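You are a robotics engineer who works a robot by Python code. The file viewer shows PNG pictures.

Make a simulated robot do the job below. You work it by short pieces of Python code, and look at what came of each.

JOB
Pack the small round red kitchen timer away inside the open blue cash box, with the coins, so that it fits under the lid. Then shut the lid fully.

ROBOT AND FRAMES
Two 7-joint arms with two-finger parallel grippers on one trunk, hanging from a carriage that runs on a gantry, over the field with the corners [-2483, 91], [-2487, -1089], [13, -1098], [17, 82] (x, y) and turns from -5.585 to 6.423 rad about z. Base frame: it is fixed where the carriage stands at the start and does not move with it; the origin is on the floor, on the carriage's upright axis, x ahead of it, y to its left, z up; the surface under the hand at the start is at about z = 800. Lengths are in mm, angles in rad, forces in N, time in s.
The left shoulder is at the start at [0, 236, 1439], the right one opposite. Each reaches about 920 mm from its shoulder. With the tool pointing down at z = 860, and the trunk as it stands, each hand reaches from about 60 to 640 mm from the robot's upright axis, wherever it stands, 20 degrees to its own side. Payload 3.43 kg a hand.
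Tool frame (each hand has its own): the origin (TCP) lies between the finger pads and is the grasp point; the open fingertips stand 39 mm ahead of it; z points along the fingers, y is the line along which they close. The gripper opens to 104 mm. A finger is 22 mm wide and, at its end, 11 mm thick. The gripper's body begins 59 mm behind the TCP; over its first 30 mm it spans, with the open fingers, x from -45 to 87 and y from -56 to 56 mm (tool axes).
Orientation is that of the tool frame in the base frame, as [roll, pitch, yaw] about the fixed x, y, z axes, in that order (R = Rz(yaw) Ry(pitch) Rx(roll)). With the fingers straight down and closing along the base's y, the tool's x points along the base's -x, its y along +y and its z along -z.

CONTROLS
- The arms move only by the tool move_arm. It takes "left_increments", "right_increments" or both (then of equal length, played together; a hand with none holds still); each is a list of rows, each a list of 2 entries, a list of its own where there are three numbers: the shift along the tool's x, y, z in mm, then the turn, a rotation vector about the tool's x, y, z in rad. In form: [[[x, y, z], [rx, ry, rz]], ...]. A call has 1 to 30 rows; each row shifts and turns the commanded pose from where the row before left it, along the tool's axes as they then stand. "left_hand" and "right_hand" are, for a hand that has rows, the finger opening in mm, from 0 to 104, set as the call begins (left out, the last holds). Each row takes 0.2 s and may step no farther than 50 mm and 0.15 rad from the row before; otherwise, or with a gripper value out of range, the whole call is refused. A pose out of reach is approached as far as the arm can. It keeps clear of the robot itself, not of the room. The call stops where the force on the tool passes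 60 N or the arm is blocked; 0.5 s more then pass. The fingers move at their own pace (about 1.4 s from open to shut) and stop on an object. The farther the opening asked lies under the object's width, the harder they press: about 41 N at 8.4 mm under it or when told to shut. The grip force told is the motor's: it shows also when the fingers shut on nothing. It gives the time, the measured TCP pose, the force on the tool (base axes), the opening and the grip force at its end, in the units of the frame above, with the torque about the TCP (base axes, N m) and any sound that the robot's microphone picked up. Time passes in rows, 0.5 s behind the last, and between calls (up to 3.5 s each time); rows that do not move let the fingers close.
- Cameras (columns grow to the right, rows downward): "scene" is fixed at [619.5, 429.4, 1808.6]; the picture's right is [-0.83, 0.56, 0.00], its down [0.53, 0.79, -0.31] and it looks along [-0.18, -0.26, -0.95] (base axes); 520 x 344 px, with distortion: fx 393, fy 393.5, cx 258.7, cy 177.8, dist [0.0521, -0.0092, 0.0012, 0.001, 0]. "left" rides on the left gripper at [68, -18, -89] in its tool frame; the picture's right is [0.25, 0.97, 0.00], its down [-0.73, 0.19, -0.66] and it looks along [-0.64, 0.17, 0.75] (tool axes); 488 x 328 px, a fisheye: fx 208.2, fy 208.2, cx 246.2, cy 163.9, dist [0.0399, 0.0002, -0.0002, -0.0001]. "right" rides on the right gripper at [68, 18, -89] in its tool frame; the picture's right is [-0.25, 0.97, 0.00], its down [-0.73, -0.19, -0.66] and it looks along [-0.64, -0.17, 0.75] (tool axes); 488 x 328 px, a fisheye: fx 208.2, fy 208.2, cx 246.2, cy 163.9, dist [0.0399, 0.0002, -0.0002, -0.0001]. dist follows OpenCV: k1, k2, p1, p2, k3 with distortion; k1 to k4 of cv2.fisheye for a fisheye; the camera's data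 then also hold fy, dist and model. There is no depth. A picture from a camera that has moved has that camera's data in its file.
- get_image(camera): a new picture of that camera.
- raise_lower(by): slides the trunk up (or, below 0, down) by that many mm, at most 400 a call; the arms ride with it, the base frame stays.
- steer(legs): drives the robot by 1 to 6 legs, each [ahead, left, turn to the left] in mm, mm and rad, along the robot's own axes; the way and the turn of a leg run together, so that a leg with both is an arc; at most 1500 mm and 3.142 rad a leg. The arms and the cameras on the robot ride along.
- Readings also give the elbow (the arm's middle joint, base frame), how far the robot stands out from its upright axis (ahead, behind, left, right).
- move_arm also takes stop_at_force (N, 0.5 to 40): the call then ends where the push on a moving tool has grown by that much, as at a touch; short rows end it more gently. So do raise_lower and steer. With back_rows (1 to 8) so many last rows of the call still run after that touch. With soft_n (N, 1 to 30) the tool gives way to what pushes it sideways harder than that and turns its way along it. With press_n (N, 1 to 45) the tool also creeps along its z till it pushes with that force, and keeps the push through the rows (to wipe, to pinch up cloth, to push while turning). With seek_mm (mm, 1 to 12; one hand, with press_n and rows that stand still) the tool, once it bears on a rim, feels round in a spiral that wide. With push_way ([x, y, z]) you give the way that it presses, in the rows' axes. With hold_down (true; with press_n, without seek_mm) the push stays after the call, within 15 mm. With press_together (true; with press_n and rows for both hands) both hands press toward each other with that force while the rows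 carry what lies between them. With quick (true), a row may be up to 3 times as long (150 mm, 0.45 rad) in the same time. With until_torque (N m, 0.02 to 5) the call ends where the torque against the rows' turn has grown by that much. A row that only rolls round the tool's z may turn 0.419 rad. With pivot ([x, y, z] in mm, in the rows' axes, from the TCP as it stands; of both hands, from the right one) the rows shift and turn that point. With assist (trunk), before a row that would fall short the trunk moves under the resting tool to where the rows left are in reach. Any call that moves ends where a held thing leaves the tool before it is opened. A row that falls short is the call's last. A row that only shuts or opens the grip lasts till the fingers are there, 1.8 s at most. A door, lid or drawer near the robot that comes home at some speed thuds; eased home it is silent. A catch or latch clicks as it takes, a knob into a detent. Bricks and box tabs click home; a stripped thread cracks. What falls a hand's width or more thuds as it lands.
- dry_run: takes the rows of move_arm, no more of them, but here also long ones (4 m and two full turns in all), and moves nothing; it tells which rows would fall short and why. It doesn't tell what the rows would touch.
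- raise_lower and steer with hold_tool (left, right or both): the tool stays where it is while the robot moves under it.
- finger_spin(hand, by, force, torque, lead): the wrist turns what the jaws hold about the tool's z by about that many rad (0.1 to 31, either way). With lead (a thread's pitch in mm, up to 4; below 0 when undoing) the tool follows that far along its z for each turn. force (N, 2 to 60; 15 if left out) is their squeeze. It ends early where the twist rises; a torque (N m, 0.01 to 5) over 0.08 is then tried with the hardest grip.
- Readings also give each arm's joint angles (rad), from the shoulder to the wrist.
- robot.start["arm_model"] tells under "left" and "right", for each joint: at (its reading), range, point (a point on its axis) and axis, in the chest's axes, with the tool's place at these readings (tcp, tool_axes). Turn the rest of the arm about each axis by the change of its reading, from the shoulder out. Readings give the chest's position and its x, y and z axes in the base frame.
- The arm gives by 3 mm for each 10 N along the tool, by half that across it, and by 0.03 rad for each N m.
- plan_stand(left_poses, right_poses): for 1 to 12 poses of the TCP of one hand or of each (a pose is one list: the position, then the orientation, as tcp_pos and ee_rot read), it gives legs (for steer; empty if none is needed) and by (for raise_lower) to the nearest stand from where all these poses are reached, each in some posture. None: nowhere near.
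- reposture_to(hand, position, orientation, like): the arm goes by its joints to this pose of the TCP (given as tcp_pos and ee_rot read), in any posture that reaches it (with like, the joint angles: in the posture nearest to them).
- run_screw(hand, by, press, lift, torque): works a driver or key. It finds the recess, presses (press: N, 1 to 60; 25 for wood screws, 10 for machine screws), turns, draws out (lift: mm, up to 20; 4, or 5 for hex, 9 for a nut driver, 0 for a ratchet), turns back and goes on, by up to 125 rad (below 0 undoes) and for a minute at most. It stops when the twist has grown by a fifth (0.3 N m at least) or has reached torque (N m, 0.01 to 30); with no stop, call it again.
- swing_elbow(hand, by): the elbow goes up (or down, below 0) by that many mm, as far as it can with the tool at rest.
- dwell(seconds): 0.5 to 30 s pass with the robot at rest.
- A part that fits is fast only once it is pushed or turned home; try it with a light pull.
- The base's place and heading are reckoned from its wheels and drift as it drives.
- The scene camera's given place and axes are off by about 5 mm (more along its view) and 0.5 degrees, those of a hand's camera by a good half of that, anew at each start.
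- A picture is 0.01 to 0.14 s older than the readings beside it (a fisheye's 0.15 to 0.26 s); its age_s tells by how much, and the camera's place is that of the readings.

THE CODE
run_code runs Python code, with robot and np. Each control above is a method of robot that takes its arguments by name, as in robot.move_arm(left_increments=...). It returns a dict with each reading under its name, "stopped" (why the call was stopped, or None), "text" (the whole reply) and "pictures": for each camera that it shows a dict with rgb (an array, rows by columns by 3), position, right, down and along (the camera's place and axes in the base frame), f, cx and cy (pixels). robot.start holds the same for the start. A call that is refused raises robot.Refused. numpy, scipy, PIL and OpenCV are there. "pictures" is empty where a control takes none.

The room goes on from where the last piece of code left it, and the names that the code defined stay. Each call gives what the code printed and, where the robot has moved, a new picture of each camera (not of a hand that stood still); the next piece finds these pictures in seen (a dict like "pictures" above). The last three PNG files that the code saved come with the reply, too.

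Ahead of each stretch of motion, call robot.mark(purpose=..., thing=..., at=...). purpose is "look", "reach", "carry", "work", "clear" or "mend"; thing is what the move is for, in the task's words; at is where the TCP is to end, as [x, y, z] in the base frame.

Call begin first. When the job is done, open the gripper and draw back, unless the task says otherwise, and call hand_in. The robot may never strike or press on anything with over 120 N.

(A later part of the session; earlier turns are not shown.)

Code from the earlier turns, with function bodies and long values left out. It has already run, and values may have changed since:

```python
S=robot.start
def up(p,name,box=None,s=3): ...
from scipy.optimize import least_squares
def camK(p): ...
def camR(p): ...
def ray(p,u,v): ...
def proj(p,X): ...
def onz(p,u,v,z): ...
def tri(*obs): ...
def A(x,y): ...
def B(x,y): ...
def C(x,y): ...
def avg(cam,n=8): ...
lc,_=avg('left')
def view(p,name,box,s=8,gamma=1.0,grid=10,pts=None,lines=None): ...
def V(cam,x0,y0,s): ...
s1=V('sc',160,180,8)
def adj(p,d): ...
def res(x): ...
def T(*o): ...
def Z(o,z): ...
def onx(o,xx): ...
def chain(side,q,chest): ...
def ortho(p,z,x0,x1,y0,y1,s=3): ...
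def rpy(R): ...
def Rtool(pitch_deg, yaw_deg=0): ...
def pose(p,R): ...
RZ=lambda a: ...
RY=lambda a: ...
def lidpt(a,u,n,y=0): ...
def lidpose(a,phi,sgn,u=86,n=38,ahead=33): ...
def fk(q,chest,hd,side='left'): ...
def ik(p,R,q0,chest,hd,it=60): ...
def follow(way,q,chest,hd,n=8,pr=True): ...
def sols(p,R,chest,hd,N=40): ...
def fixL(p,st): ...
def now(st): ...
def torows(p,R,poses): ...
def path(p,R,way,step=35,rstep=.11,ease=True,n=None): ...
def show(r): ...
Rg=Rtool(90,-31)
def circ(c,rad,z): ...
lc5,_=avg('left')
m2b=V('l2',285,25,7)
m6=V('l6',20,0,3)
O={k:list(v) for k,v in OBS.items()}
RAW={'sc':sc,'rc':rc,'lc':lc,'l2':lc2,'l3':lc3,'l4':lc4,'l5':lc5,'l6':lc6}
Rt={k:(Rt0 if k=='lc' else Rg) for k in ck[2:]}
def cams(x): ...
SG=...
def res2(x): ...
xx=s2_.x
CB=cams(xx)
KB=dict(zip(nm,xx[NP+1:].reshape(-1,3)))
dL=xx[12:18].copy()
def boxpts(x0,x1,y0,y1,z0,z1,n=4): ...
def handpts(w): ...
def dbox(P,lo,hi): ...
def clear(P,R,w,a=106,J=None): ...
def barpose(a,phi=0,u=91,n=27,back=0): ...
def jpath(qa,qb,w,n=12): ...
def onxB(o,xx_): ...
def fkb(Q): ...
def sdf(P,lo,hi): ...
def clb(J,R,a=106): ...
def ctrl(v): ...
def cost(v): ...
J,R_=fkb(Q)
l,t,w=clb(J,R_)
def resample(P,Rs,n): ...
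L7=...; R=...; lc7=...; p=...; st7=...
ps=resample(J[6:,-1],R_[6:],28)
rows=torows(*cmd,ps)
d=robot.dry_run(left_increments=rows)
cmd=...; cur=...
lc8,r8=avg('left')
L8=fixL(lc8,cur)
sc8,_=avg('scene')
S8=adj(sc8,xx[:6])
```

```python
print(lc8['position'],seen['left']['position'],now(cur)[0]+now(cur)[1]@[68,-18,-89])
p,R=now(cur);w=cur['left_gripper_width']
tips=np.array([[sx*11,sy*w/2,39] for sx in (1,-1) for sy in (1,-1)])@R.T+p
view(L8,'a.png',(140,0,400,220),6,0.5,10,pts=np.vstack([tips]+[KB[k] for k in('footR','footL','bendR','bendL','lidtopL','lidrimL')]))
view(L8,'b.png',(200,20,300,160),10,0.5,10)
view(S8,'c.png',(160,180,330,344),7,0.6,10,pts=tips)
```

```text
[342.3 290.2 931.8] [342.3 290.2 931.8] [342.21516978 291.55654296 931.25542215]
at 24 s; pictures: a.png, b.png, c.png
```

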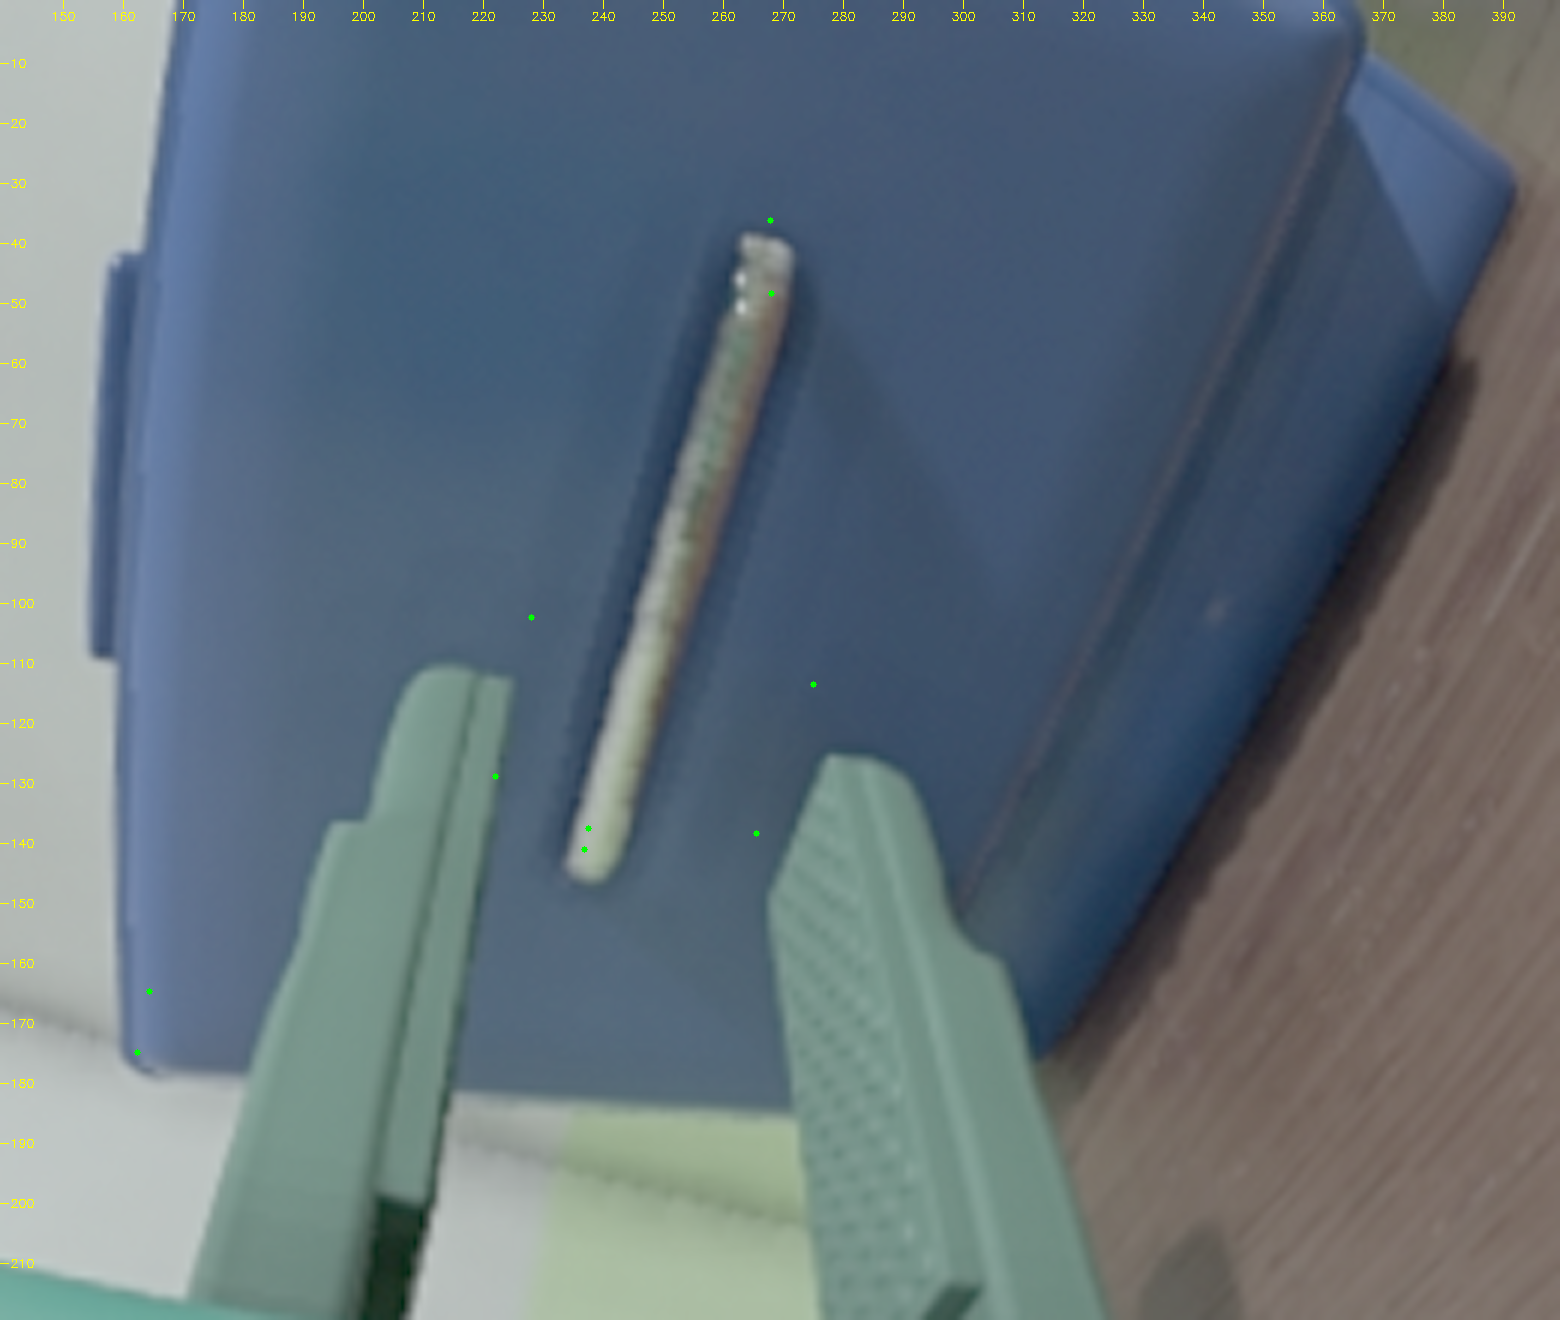

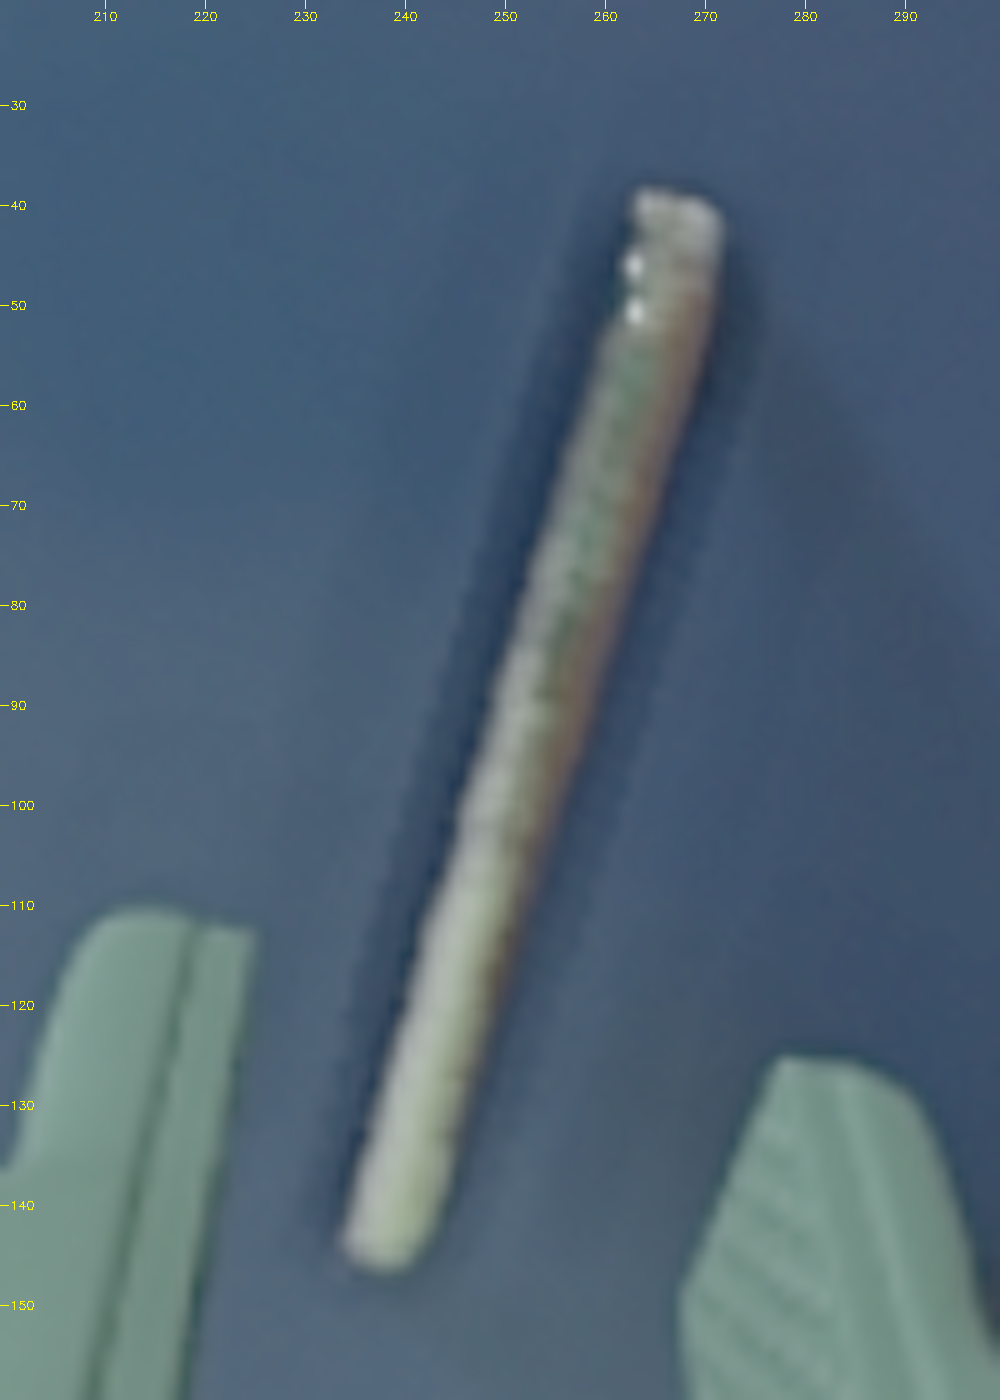

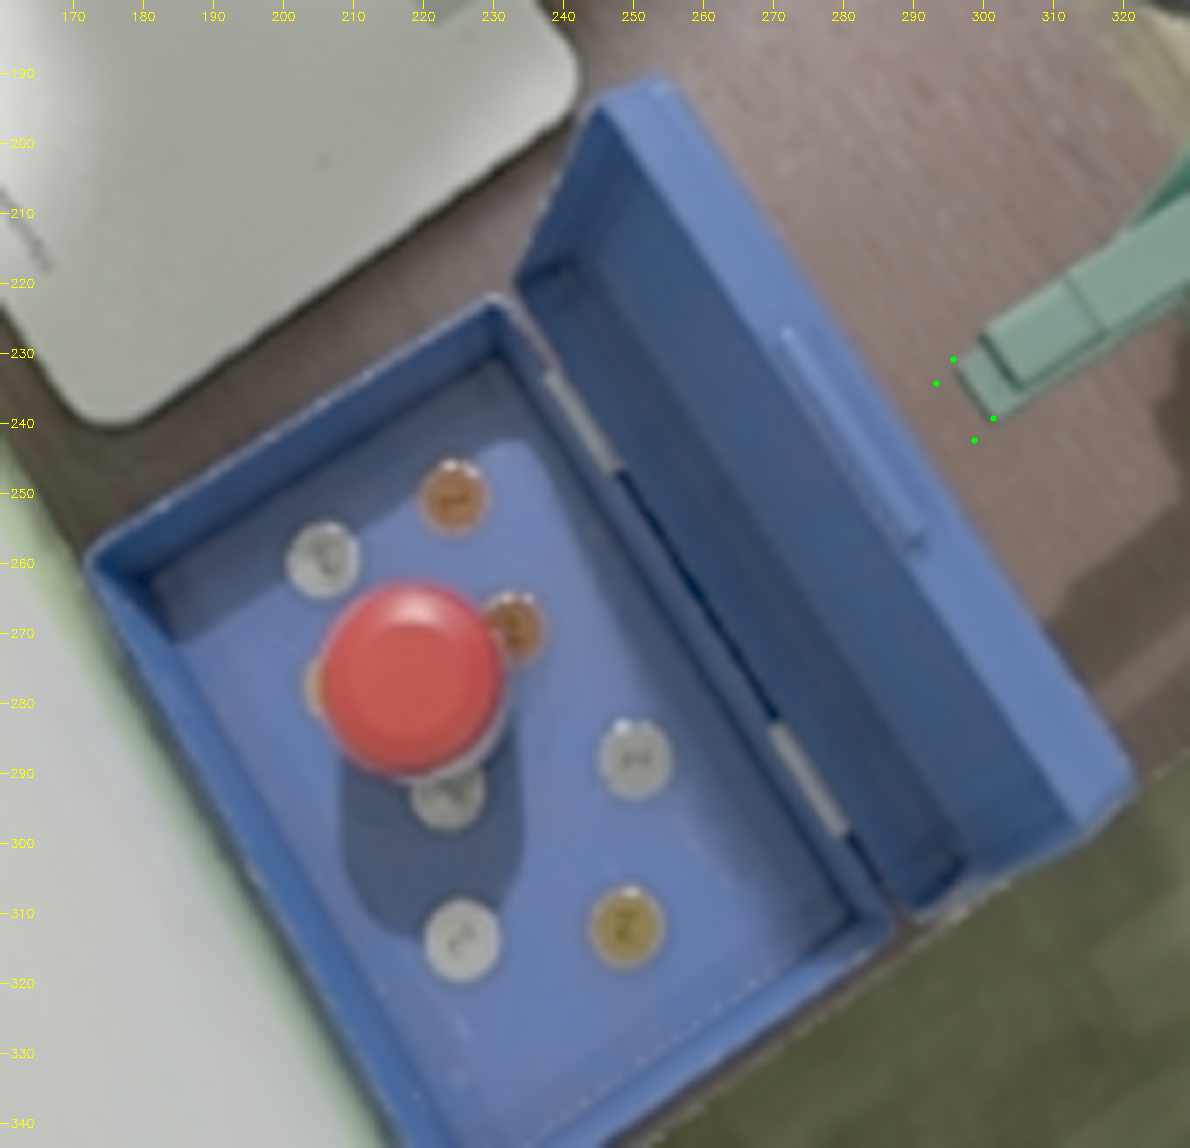

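```python
def toolcam(pc,st,fix=True):
    q=fixL(pc,st) if fix else dict(pc);p,R=now(st)
    q=dict(q);q['position']=R.T@(np.array(pc['position'])-np.array(pc['position']))+np.array([68,-18,-89.])+(dL[:3] if fix else 0)
    Rc=camR(fixL(pc,st) if fix else pc)@R;q['right'],q['down'],q['along']=Rc;return q
for fix in (False,True):
    tc=toolcam(lc,S,fix)
    def ony(u,v,y):
        o,d=ray(tc,u,v);return (o+d*(y-o[1])/d[1]).round(1)
    print(fix,'104 L',ony(176.7,95.4,-52.1),'R',ony(318.7,129,52.1),'Rfar',ony(308.5,152,52.1))
    print('90 L',ony(185,97.5,-45),'R',ony(311.5,127.5,45),'Rfar',ony(300.7,151,45))
    print('80 L',ony(192,100,-40),'R',ony(306.5,127.5,40),'Rfar',ony(295.5,149.5,40))
    print('34 R',ony(277.5,125.3,16.8),'Rfar',ony(267.5,149.5,16.8))
    print('pred 104',proj(tc,[[11,-52.1,39],[11,52.1,39],[-11,52.1,39]]).round(1).tolist())
view(lc,'a.png',(130,80,400,245),5,0.5,10)
```

```text
False 104 L [  3.1 -52.1  47.7] R [ 8.2 52.1 36.5] Rfar [-11.5  52.1  33.7]
90 L [  4.6 -45.   43.5] R [ 8.9 45.  34. ] Rfar [-11.4  45.   32.3]
80 L [  3.3 -40.   44.4] R [ 9.4 40.  31. ] Rfar [-10.4  40.   31.2]
34 R [10.7 16.8 20.7] Rfar [-8.8 16.8 21.1]
pred 104 [[174.1, 89.7], [319.4, 124.0], [307.2, 147.3]]
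True 104 L [  7.2 -52.1  39. ] R [ 8.3 52.1 36. ] Rfar [-11.8  52.1  33.1]
90 L [  9.4 -45.   33.6] R [ 9.  45.  33.7] Rfar [-11.8  45.   32. ]
80 L [  8.9 -40.   32.9] R [ 9.3 40.  30.8] Rfar [-11.  40.  31.]
34 R [ 9.9 16.8 22. ] Rfar [-10.5  16.8  22.5]
pred 104 [[177.2, 90.4], [319.1, 123.9], [307.3, 146.7]]
at 24 s; pictures: a.png
```

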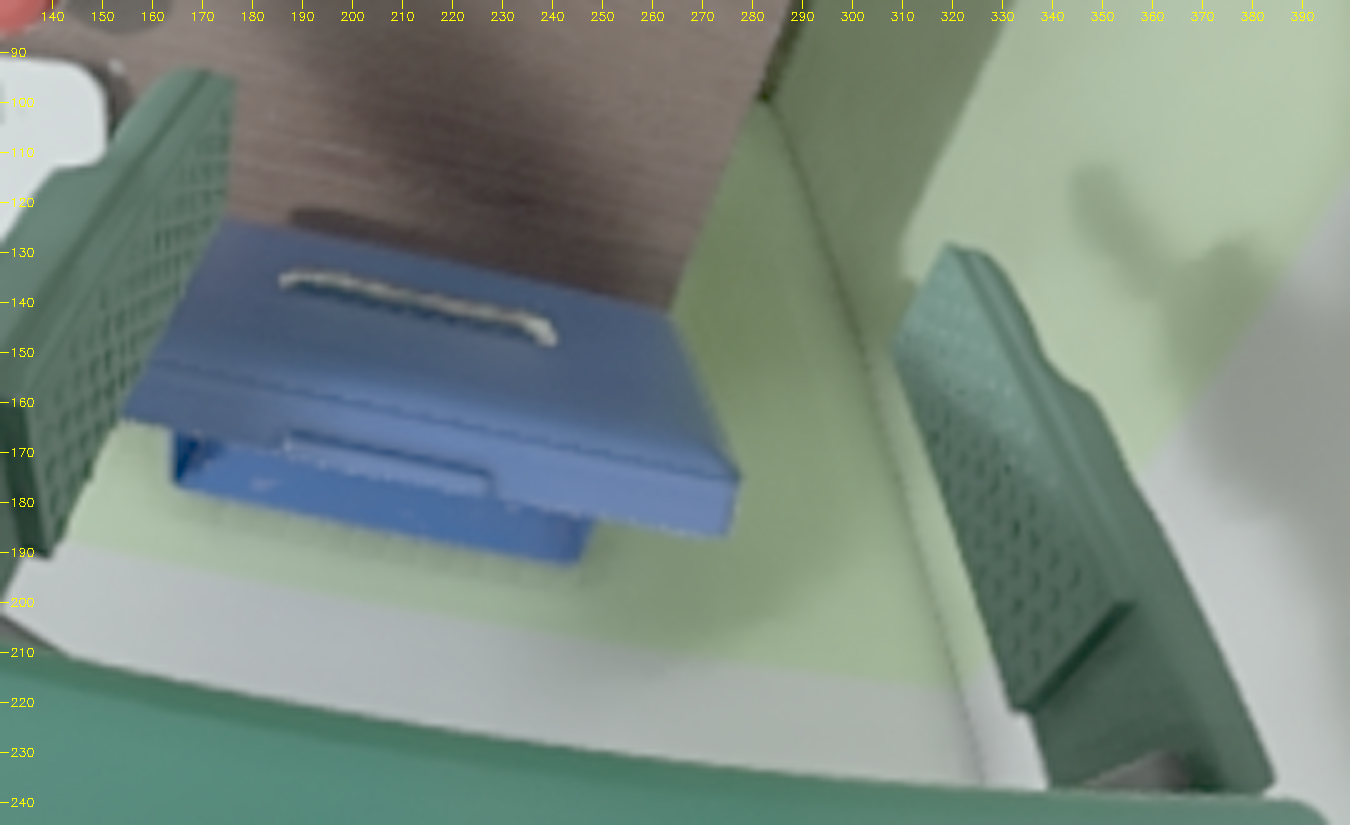

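```python
view(lc7,'a.png',(115,0,255,150),9,0.55,10)
view(sc8,'b.png',(222,215,298,315),13,0.6,10)
view(lc5,'c.png',(90,0,200,60),12,0.55,10)
```

```text
at 24 s; pictures: a.png, b.png, c.png
```

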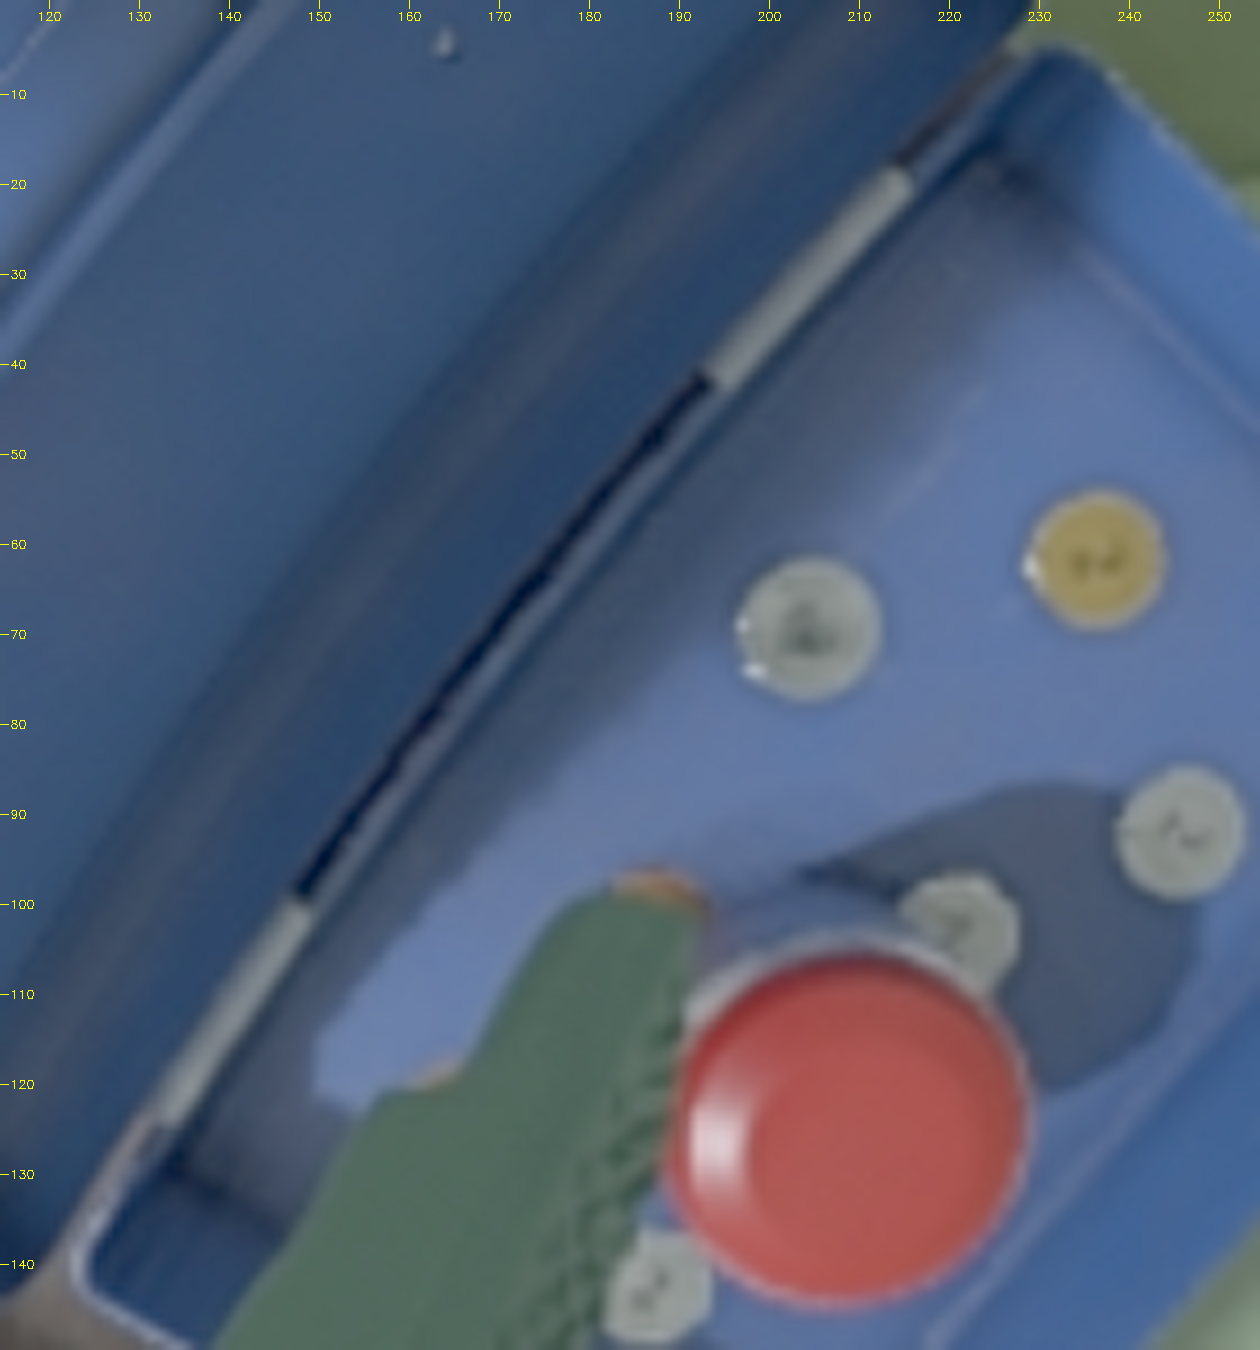

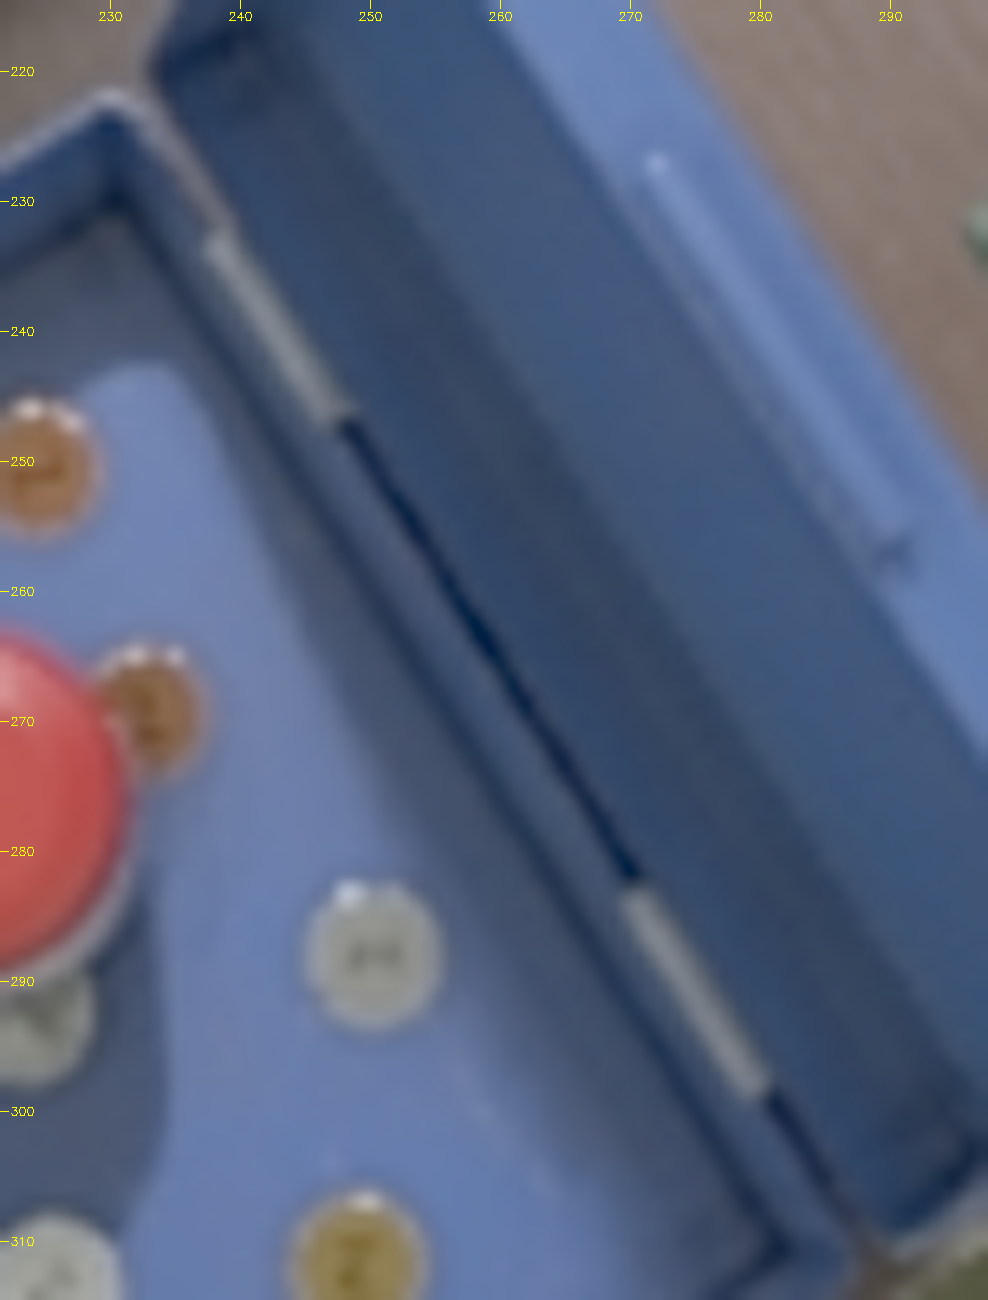

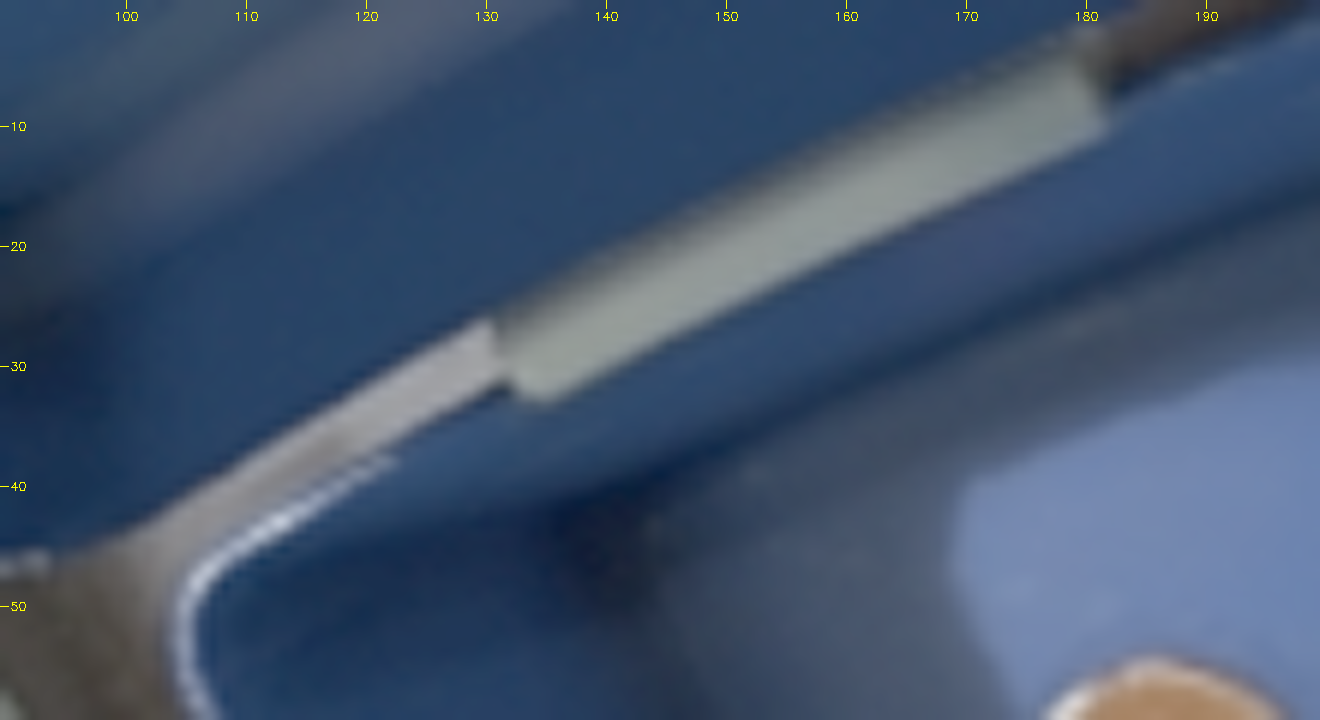

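```python
m7=V('l7',115,0,9);m7a=V('l7',60,0,4);s3=V('sc',222,215,13);m5d=V('l5',90,0,12);m8=V('l8',200,20,10);m8a=V('l8',140,0,6);s8=V('sc',160,180,7)
O['hingeA']=[s3(215,235),m5d(508,355),m6(156,141),m7(162,1117)]
O['hingeB']=[s3(338,420),m5d(1088,85),m6(352,16),m7(298,902)]
O['hingeC']=[s3(635,885),m7(717,378)];O['hingeD']=[s3(762,1095),m7(902,172)]
O['c5']+=[m7(808,629)];O['c6']+=[m7(1097,560)];O['c3']+=[m7(1181,832)]
O['c7']=[s1(370,640),m2b(213,562),m7(657,1287)]
O['boxFL']+=[m7a(968,325)];O['boxNR']+=[m7(78,1272)]
O['footR']+=[m8(680,215)];O['bendR']+=[m8(665,310)];O['bendL']+=[m8(395,1215)]
O['tmr2']=[s8(412,675),m7(848,1140)]
RAW['l7']=lc7;RAW['l8']=lc8;Rt['l7']=now(st7)[1];Rt['l8']=now(cur)[1]
CI=dict(CB,l7=L7,l8=L8);ck=list(RAW);nm=list(O)
SG=np.r_[SG[:54],np.tile([1.2,1.2,1.2,.003,.003,.003],2)];NP0=54;NP=len(SG)
X0=np.array([tri(*[(CI[c],u,v) for c,u,v in O[n]])[0] for n in nm])
byc={k:[(i,u,v) for i,n in enumerate(nm) for c,u,v in O[n] if c==k] for k in ck}
loose=np.array([1.0 if n.startswith(('foot','bend','lid','box','tmr')) else .5 if n.startswith('hinge') else .4 for n in nm])
ti=[i for i,n in enumerate(nm) if n[0]=='t' and n[1].isdigit()]
s3_=least_squares(res2,np.r_[xx[:54],np.zeros(12),798.5,X0.ravel()],loss='soft_l1',x_scale='jac')
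x3=s3_.x;print(x3[:NP].reshape(-1,6).round(4),x3[NP],s3_.cost)
CB=cams(x3);KB=dict(zip(nm,x3[NP+1:].reshape(-1,3)))
for n in nm[17:]: print(n,KB[n].round(1),[round(float(np.linalg.norm(proj(CB[c],KB[n])[0]-[u,v])),1) for c,u,v in O[n]])
dL=x3[12:18].copy()
```

```text
[[ 3.1512  2.041  -3.6981  0.0065 -0.0061  0.0048]
 [ 4.1296  0.9968 -2.3858 -0.001  -0.0065  0.0052]
 [ 3.1446 -0.2991 -2.5637  0.0012 -0.004   0.0016]
 [ 0.2     0.5706  0.3983 -0.0005 -0.0005 -0.0009]
 [ 0.4163 -0.0055 -0.0936  0.0004 -0.0022 -0.0012]
 [-1.3507  0.3272  0.6942  0.0005  0.0008 -0.0006]
 [ 0.3265 -0.0301 -0.8813  0.0008 -0.0002  0.0004]
 [ 0.0023 -0.0782 -0.7891 -0.0013  0.0008  0.0003]
 [-0.1082 -0.1102  0.3172 -0.0001  0.0002  0.0008]
 [-0.1374 -0.3362  1.2556 -0.0007 -0.0005 -0.0002]
 [-0.0949 -0.1819  0.2196  0.0002 -0.0002 -0.0001]] 797.7727192999417 23.642575932321577
timer [439.  141.5 856.7] [0.2, 0.3, 0.6]
c4 [631.4 325.4 801.4] [0.1, 0.0, 0.0]
c5 [619.4 386.4 801.4] [0.1, 0.1, 0.1, 0.2]
c6 [652.1 430.6 800.5] [0.1, 0.1, 0.2, 0.1, 0.2]
hingeA [571.5 265.2 852.5] [0.6, 0.2, 0.1, 0.3]
hingeB [572.  304.3 847.3] [0.4, 0.5, 0.1, 0.3]
footR [521.  303.1 928.3] [1.2, 0.1, 0.5, 0.3, 0.4]
footL [521.9 410.9 929.4] [0.3, 0.3, 0.3]
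bendR [515.2 310.9 927. ] [0.6, 0.8, 0.9, 1.1, 0.3]
bendL [516.  403.2 927.5] [0.9, 0.6, 0.7, 0.3]
lidrimL [ 528.5  479.3 1013. ] [0.1, 0.2, 0.3]
lidtopL [ 507.9  476.6 1007.1] [0.4, 0.3, 0.5]
boxFL [741.9 476.6 850.5] [0.5, 0.0, 0.2, 0.8, 0.6, 0.2]
boxNR [574.1 231.2 847.3] [0.2, 0.2, 0.4, 0.7]
hingeC [574.2 404.8 860.1] [0.1, 0.1]
hingeD [575.  446.7 852.9] [0.1, 0.0]
c7 [674.3 267.8 801.3] [0.3, 0.0, 0.2]
tmr2 [666.2 324.6 857.7] [0.2, 0.1]
at 24 s; pictures: none, as the robot has not moved
```

```python
H=np.array([573.2,356.5,852.5]);byaw=np.radians(-1.1)
U,N=87.8,27.5
tipz=lambda w:39-.182*(104-w)-1.5
Rp=Rtool(-6,np.degrees(byaw))@RZ(-np.pi/2)
def tcp_at(a,w,back=0,R=Rp): return lidpt(a,U,N)-R[:,2]*(tipz(w)+back)
p,R=now(cur)
way=[tcp_at(106,20,50),tcp_at(106,20,32),tcp_at(106,20,18),tcp_at(106,20,9),tcp_at(106,20,3),tcp_at(104.5,20),tcp_at(102,20),tcp_at(99.5,20),tcp_at(97.5,20),tcp_at(96,20)]
way=[q-[0,0,.8*(i<5)] for i,q in enumerate(way)]
ps=[(q,Rp) for q in way];print(np.array(way).round(1))
robot.mark(purpose="reach",thing="handle of the cash box's lid",at=way[-1].round(1).tolist())
cur=robot.move_arm(left_increments=torows(p,R,ps),left_hand=20);cmd=ps[-1];show(cur)
lc9,_=avg('left');L9=fixL(lc9,cur);sc9,_=avg('scene');S9=adj(sc9,x3[:6])
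view(L9,'a.png',(130,0,400,240),5,0.5,10,lines=[[lidpt(96,U,34.8,-46),lidpt(96,U,34.8,46)]])
view(S9,'b.png',(160,180,330,344),7,0.6,10,pts=[lidpt(a,169,0,y) for a in (106,101,96) for y in (-122,122)])
```

```text
[[450.8 358.9 921. ]
 [468.7 358.5 922.9]
 [482.6 358.2 924.3]
 [491.5 358.1 925.3]
 [497.5 358.  925.9]
 [502.5 357.9 928.3]
 [506.  357.8 930.3]
 [509.5 357.7 932.2]
 [512.4 357.7 933.6]
 [514.6 357.6 934.6]]
stopped None
time_s 26.7
left_tcp_pos [513.1, 357.5, 935.6]
left_ee_rot [-1.469, 0.0, -1.59]
left_contact_force [-2.8, -1.1, -0.1]
left_moment [-0.01, -0.02, -0.02]
left_gripper_width 19.6
left_finger_force 0.1
left_joint angles [1.272, -0.309, -0.098, 1.503, 2.423, -1.082, -0.421]
left_elbow [61.9, 148.3, 1120.2]
chest position [-0.1, -0.4, 1437.8]
right_tcp_pos [439.9, -181.4, 1134.8]
["left joints allow a turn about the tool's z of: [2.443, -3.316]"]
at 27 s; pictures: scene, left, a.png, b.png
```

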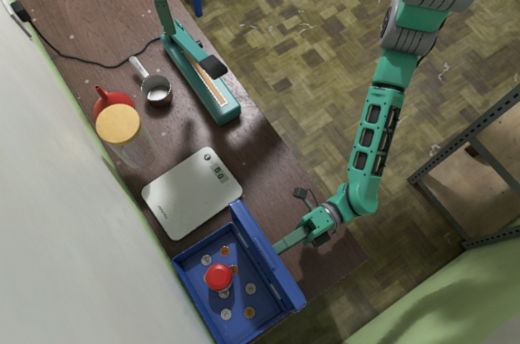

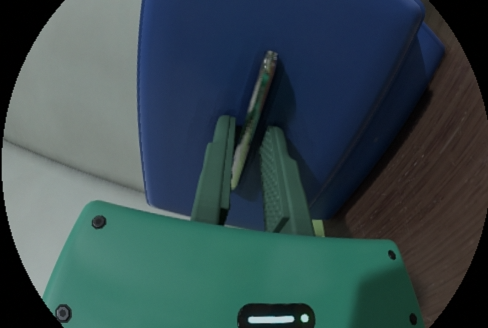

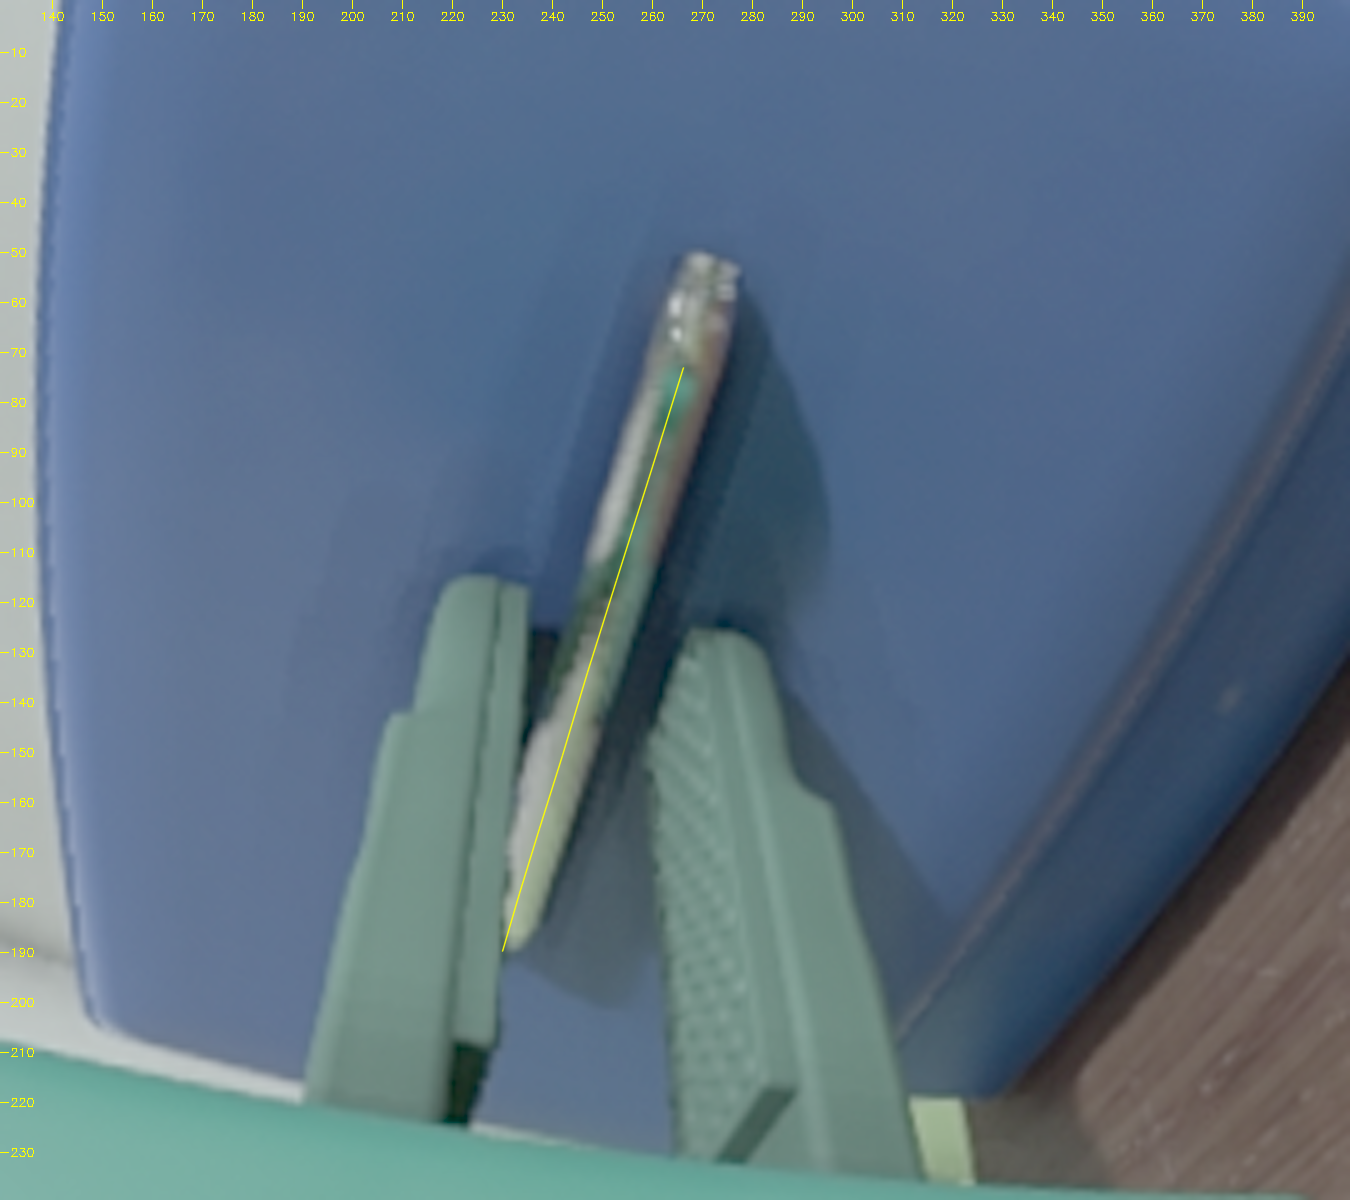

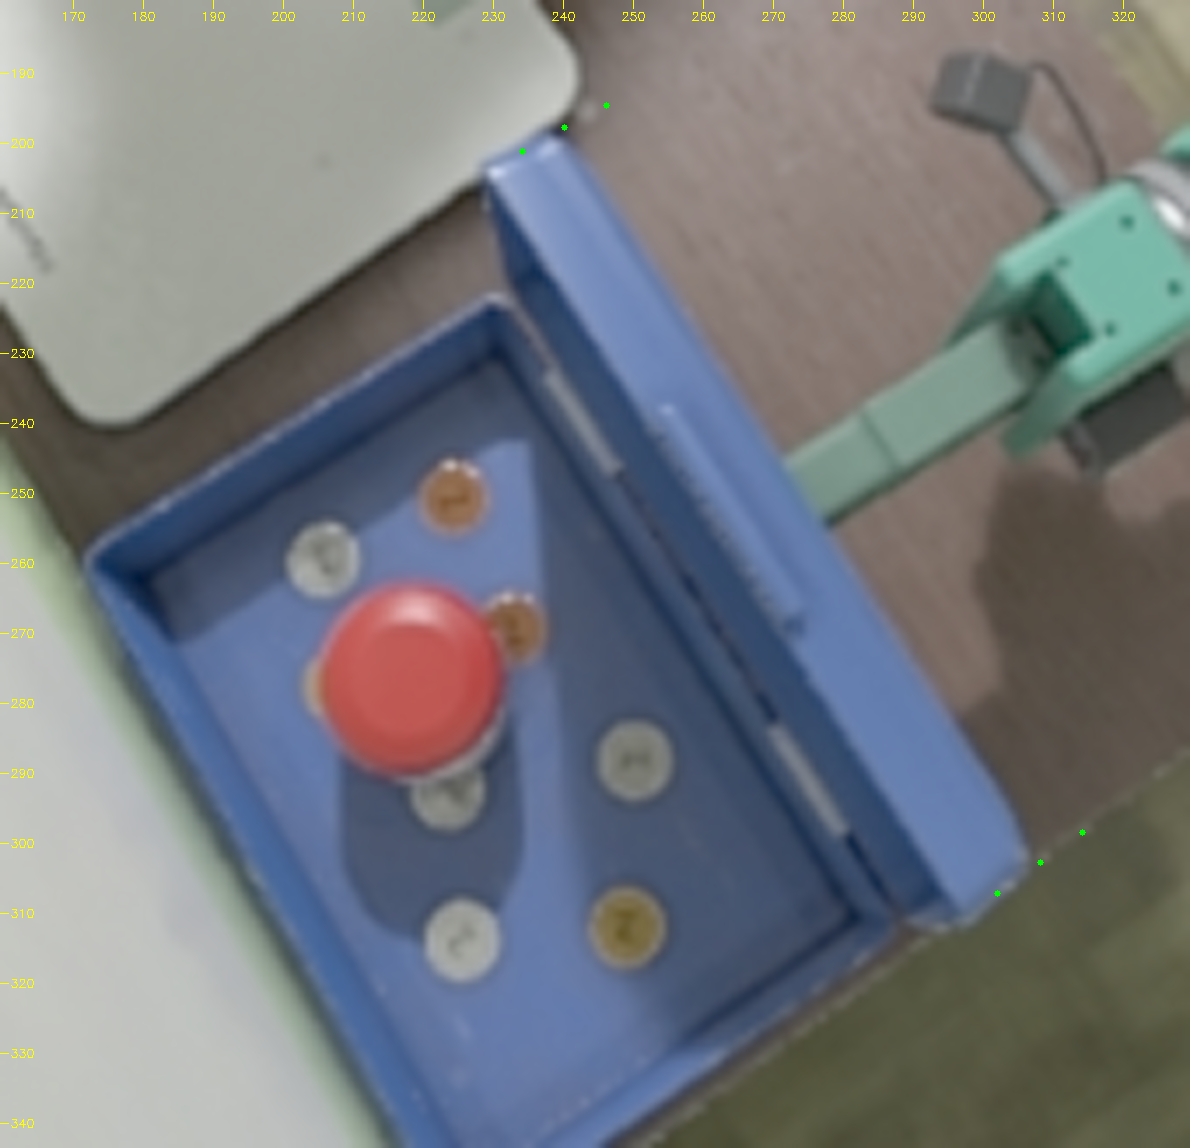

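```python
S8=adj(sc8,x3[:6])
for xy in [(958,368),(995,418)]: print('lower tip (w=34), TCP x 433.7:',onz(S8,*s8(*xy)[1:],908.4).round(1))
for xy in [(985,335),(1020,385)]: print('upper tip outer',onz(S8,*s8(*xy)[1:],951).round(1))
def lidang(cam,uv,u,n,y):
    aa=np.arange(60,112,.1);e=[np.linalg.norm(proj(cam,lidpt(a,u,n,y))[0]-uv) for a in aa];return aa[np.argmin(e)].round(1),round(min(e),1)
print('before',lidang(S8,s8(1082,832)[1:],169,0,122),lidang(S8,s8(598,103)[1:],169,0,-122))
print('now',lidang(S9,s8(958,918)[1:],169,0,122),lidang(S9,s8(486,172)[1:],169,0,-122))
p,R=now(cur)
for a in (96,92,91):
    b=lidpt(a,U,34.8);print(a,b.round(1),'in tool',(R.T@(b-p)).round(1))
view(L9,'a.png',(190,30,320,220),7,0.5,10,lines=[[lidpt(91.7,U,34.8,-46),lidpt(91.7,U,34.8,46)]],pts=[lidpt(91.7,U,29,-54),lidpt(91.7,U,29,54)])
```

```text
lower tip (w=34), TCP x 433.7: [464.2 347.9 908.4]
lower tip (w=34), TCP x 433.7: [463.7 367.8 908.4]
upper tip outer [458.6 348.1 951. ]
upper tip outer [458.8 366.9 951. ]
before (np.float64(106.0), np.float64(0.1)) (np.float64(105.4), np.float64(0.6))
now (np.float64(91.8), np.float64(0.2)) (np.float64(91.9), np.float64(0.0))
96 [529.4 357.3 936.2] in tool [-0.2  1.1 16.3]
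92 [535.4 357.2 939. ] in tool [-0.2 -1.2 22.5]
91 [536.9 357.2 939.7] in tool [-0.2 -1.6 24.1]
at 27 s; pictures: a.png
```

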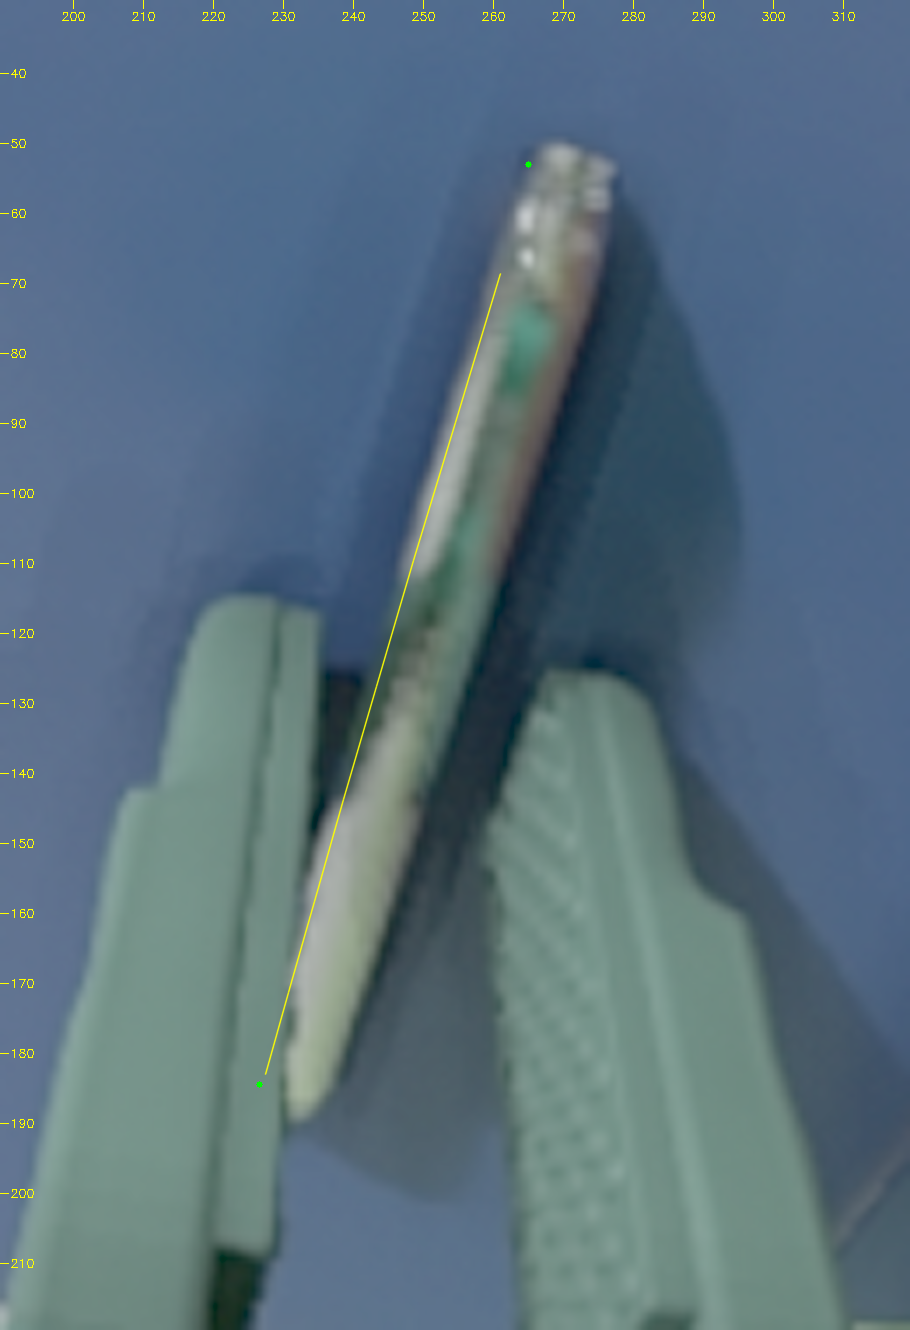

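```python
cur=robot.move_arm(left_increments=[[[0,0,1],[0,0,0]],[[0,0,1],[0,0,0]],[[0,0,0],[0,0,0]],[[0,0,0],[0,0,0]],[[0,0,0],[0,0,0]]],left_hand=0);show(cur)
cmd=(cmd[0]+cmd[1][:,2]*2,cmd[1])
lc10,_=avg('left');L10=fixL(lc10,cur);sc10,_=avg('scene');S10=adj(sc10,x3[:6])
view(L10,'a.png',(190,30,320,220),7,0.5,10)
view(S10,'b.png',(160,180,330,344),7,0.6,10)
```

```text
stopped None
time_s 27.8
left_tcp_pos [516.4, 356.0, 938.0]
left_ee_rot [-1.462, 0.001, -1.59]
left_contact_force [-3.8, -2.2, 6.3]
left_moment [0.0, -0.12, -0.02]
left_gripper_width 7.8
left_finger_force 41.5
left_joint angles [1.267, -0.304, -0.098, 1.497, 2.435, -1.084, -0.428]
left_elbow [64.2, 150.6, 1121.4]
chest position [-0.1, -0.3, 1437.8]
right_tcp_pos [440.0, -181.2, 1134.7]
['left_mean force: [-3.79, -1.95, 6.68]', 'right_mean force: [-0.08, -0.18, 0.06]', "left joints allow a turn about the tool's z of: [2.443, -3.316]"]
at 28 s; pictures: scene, left, a.png, b.png
```

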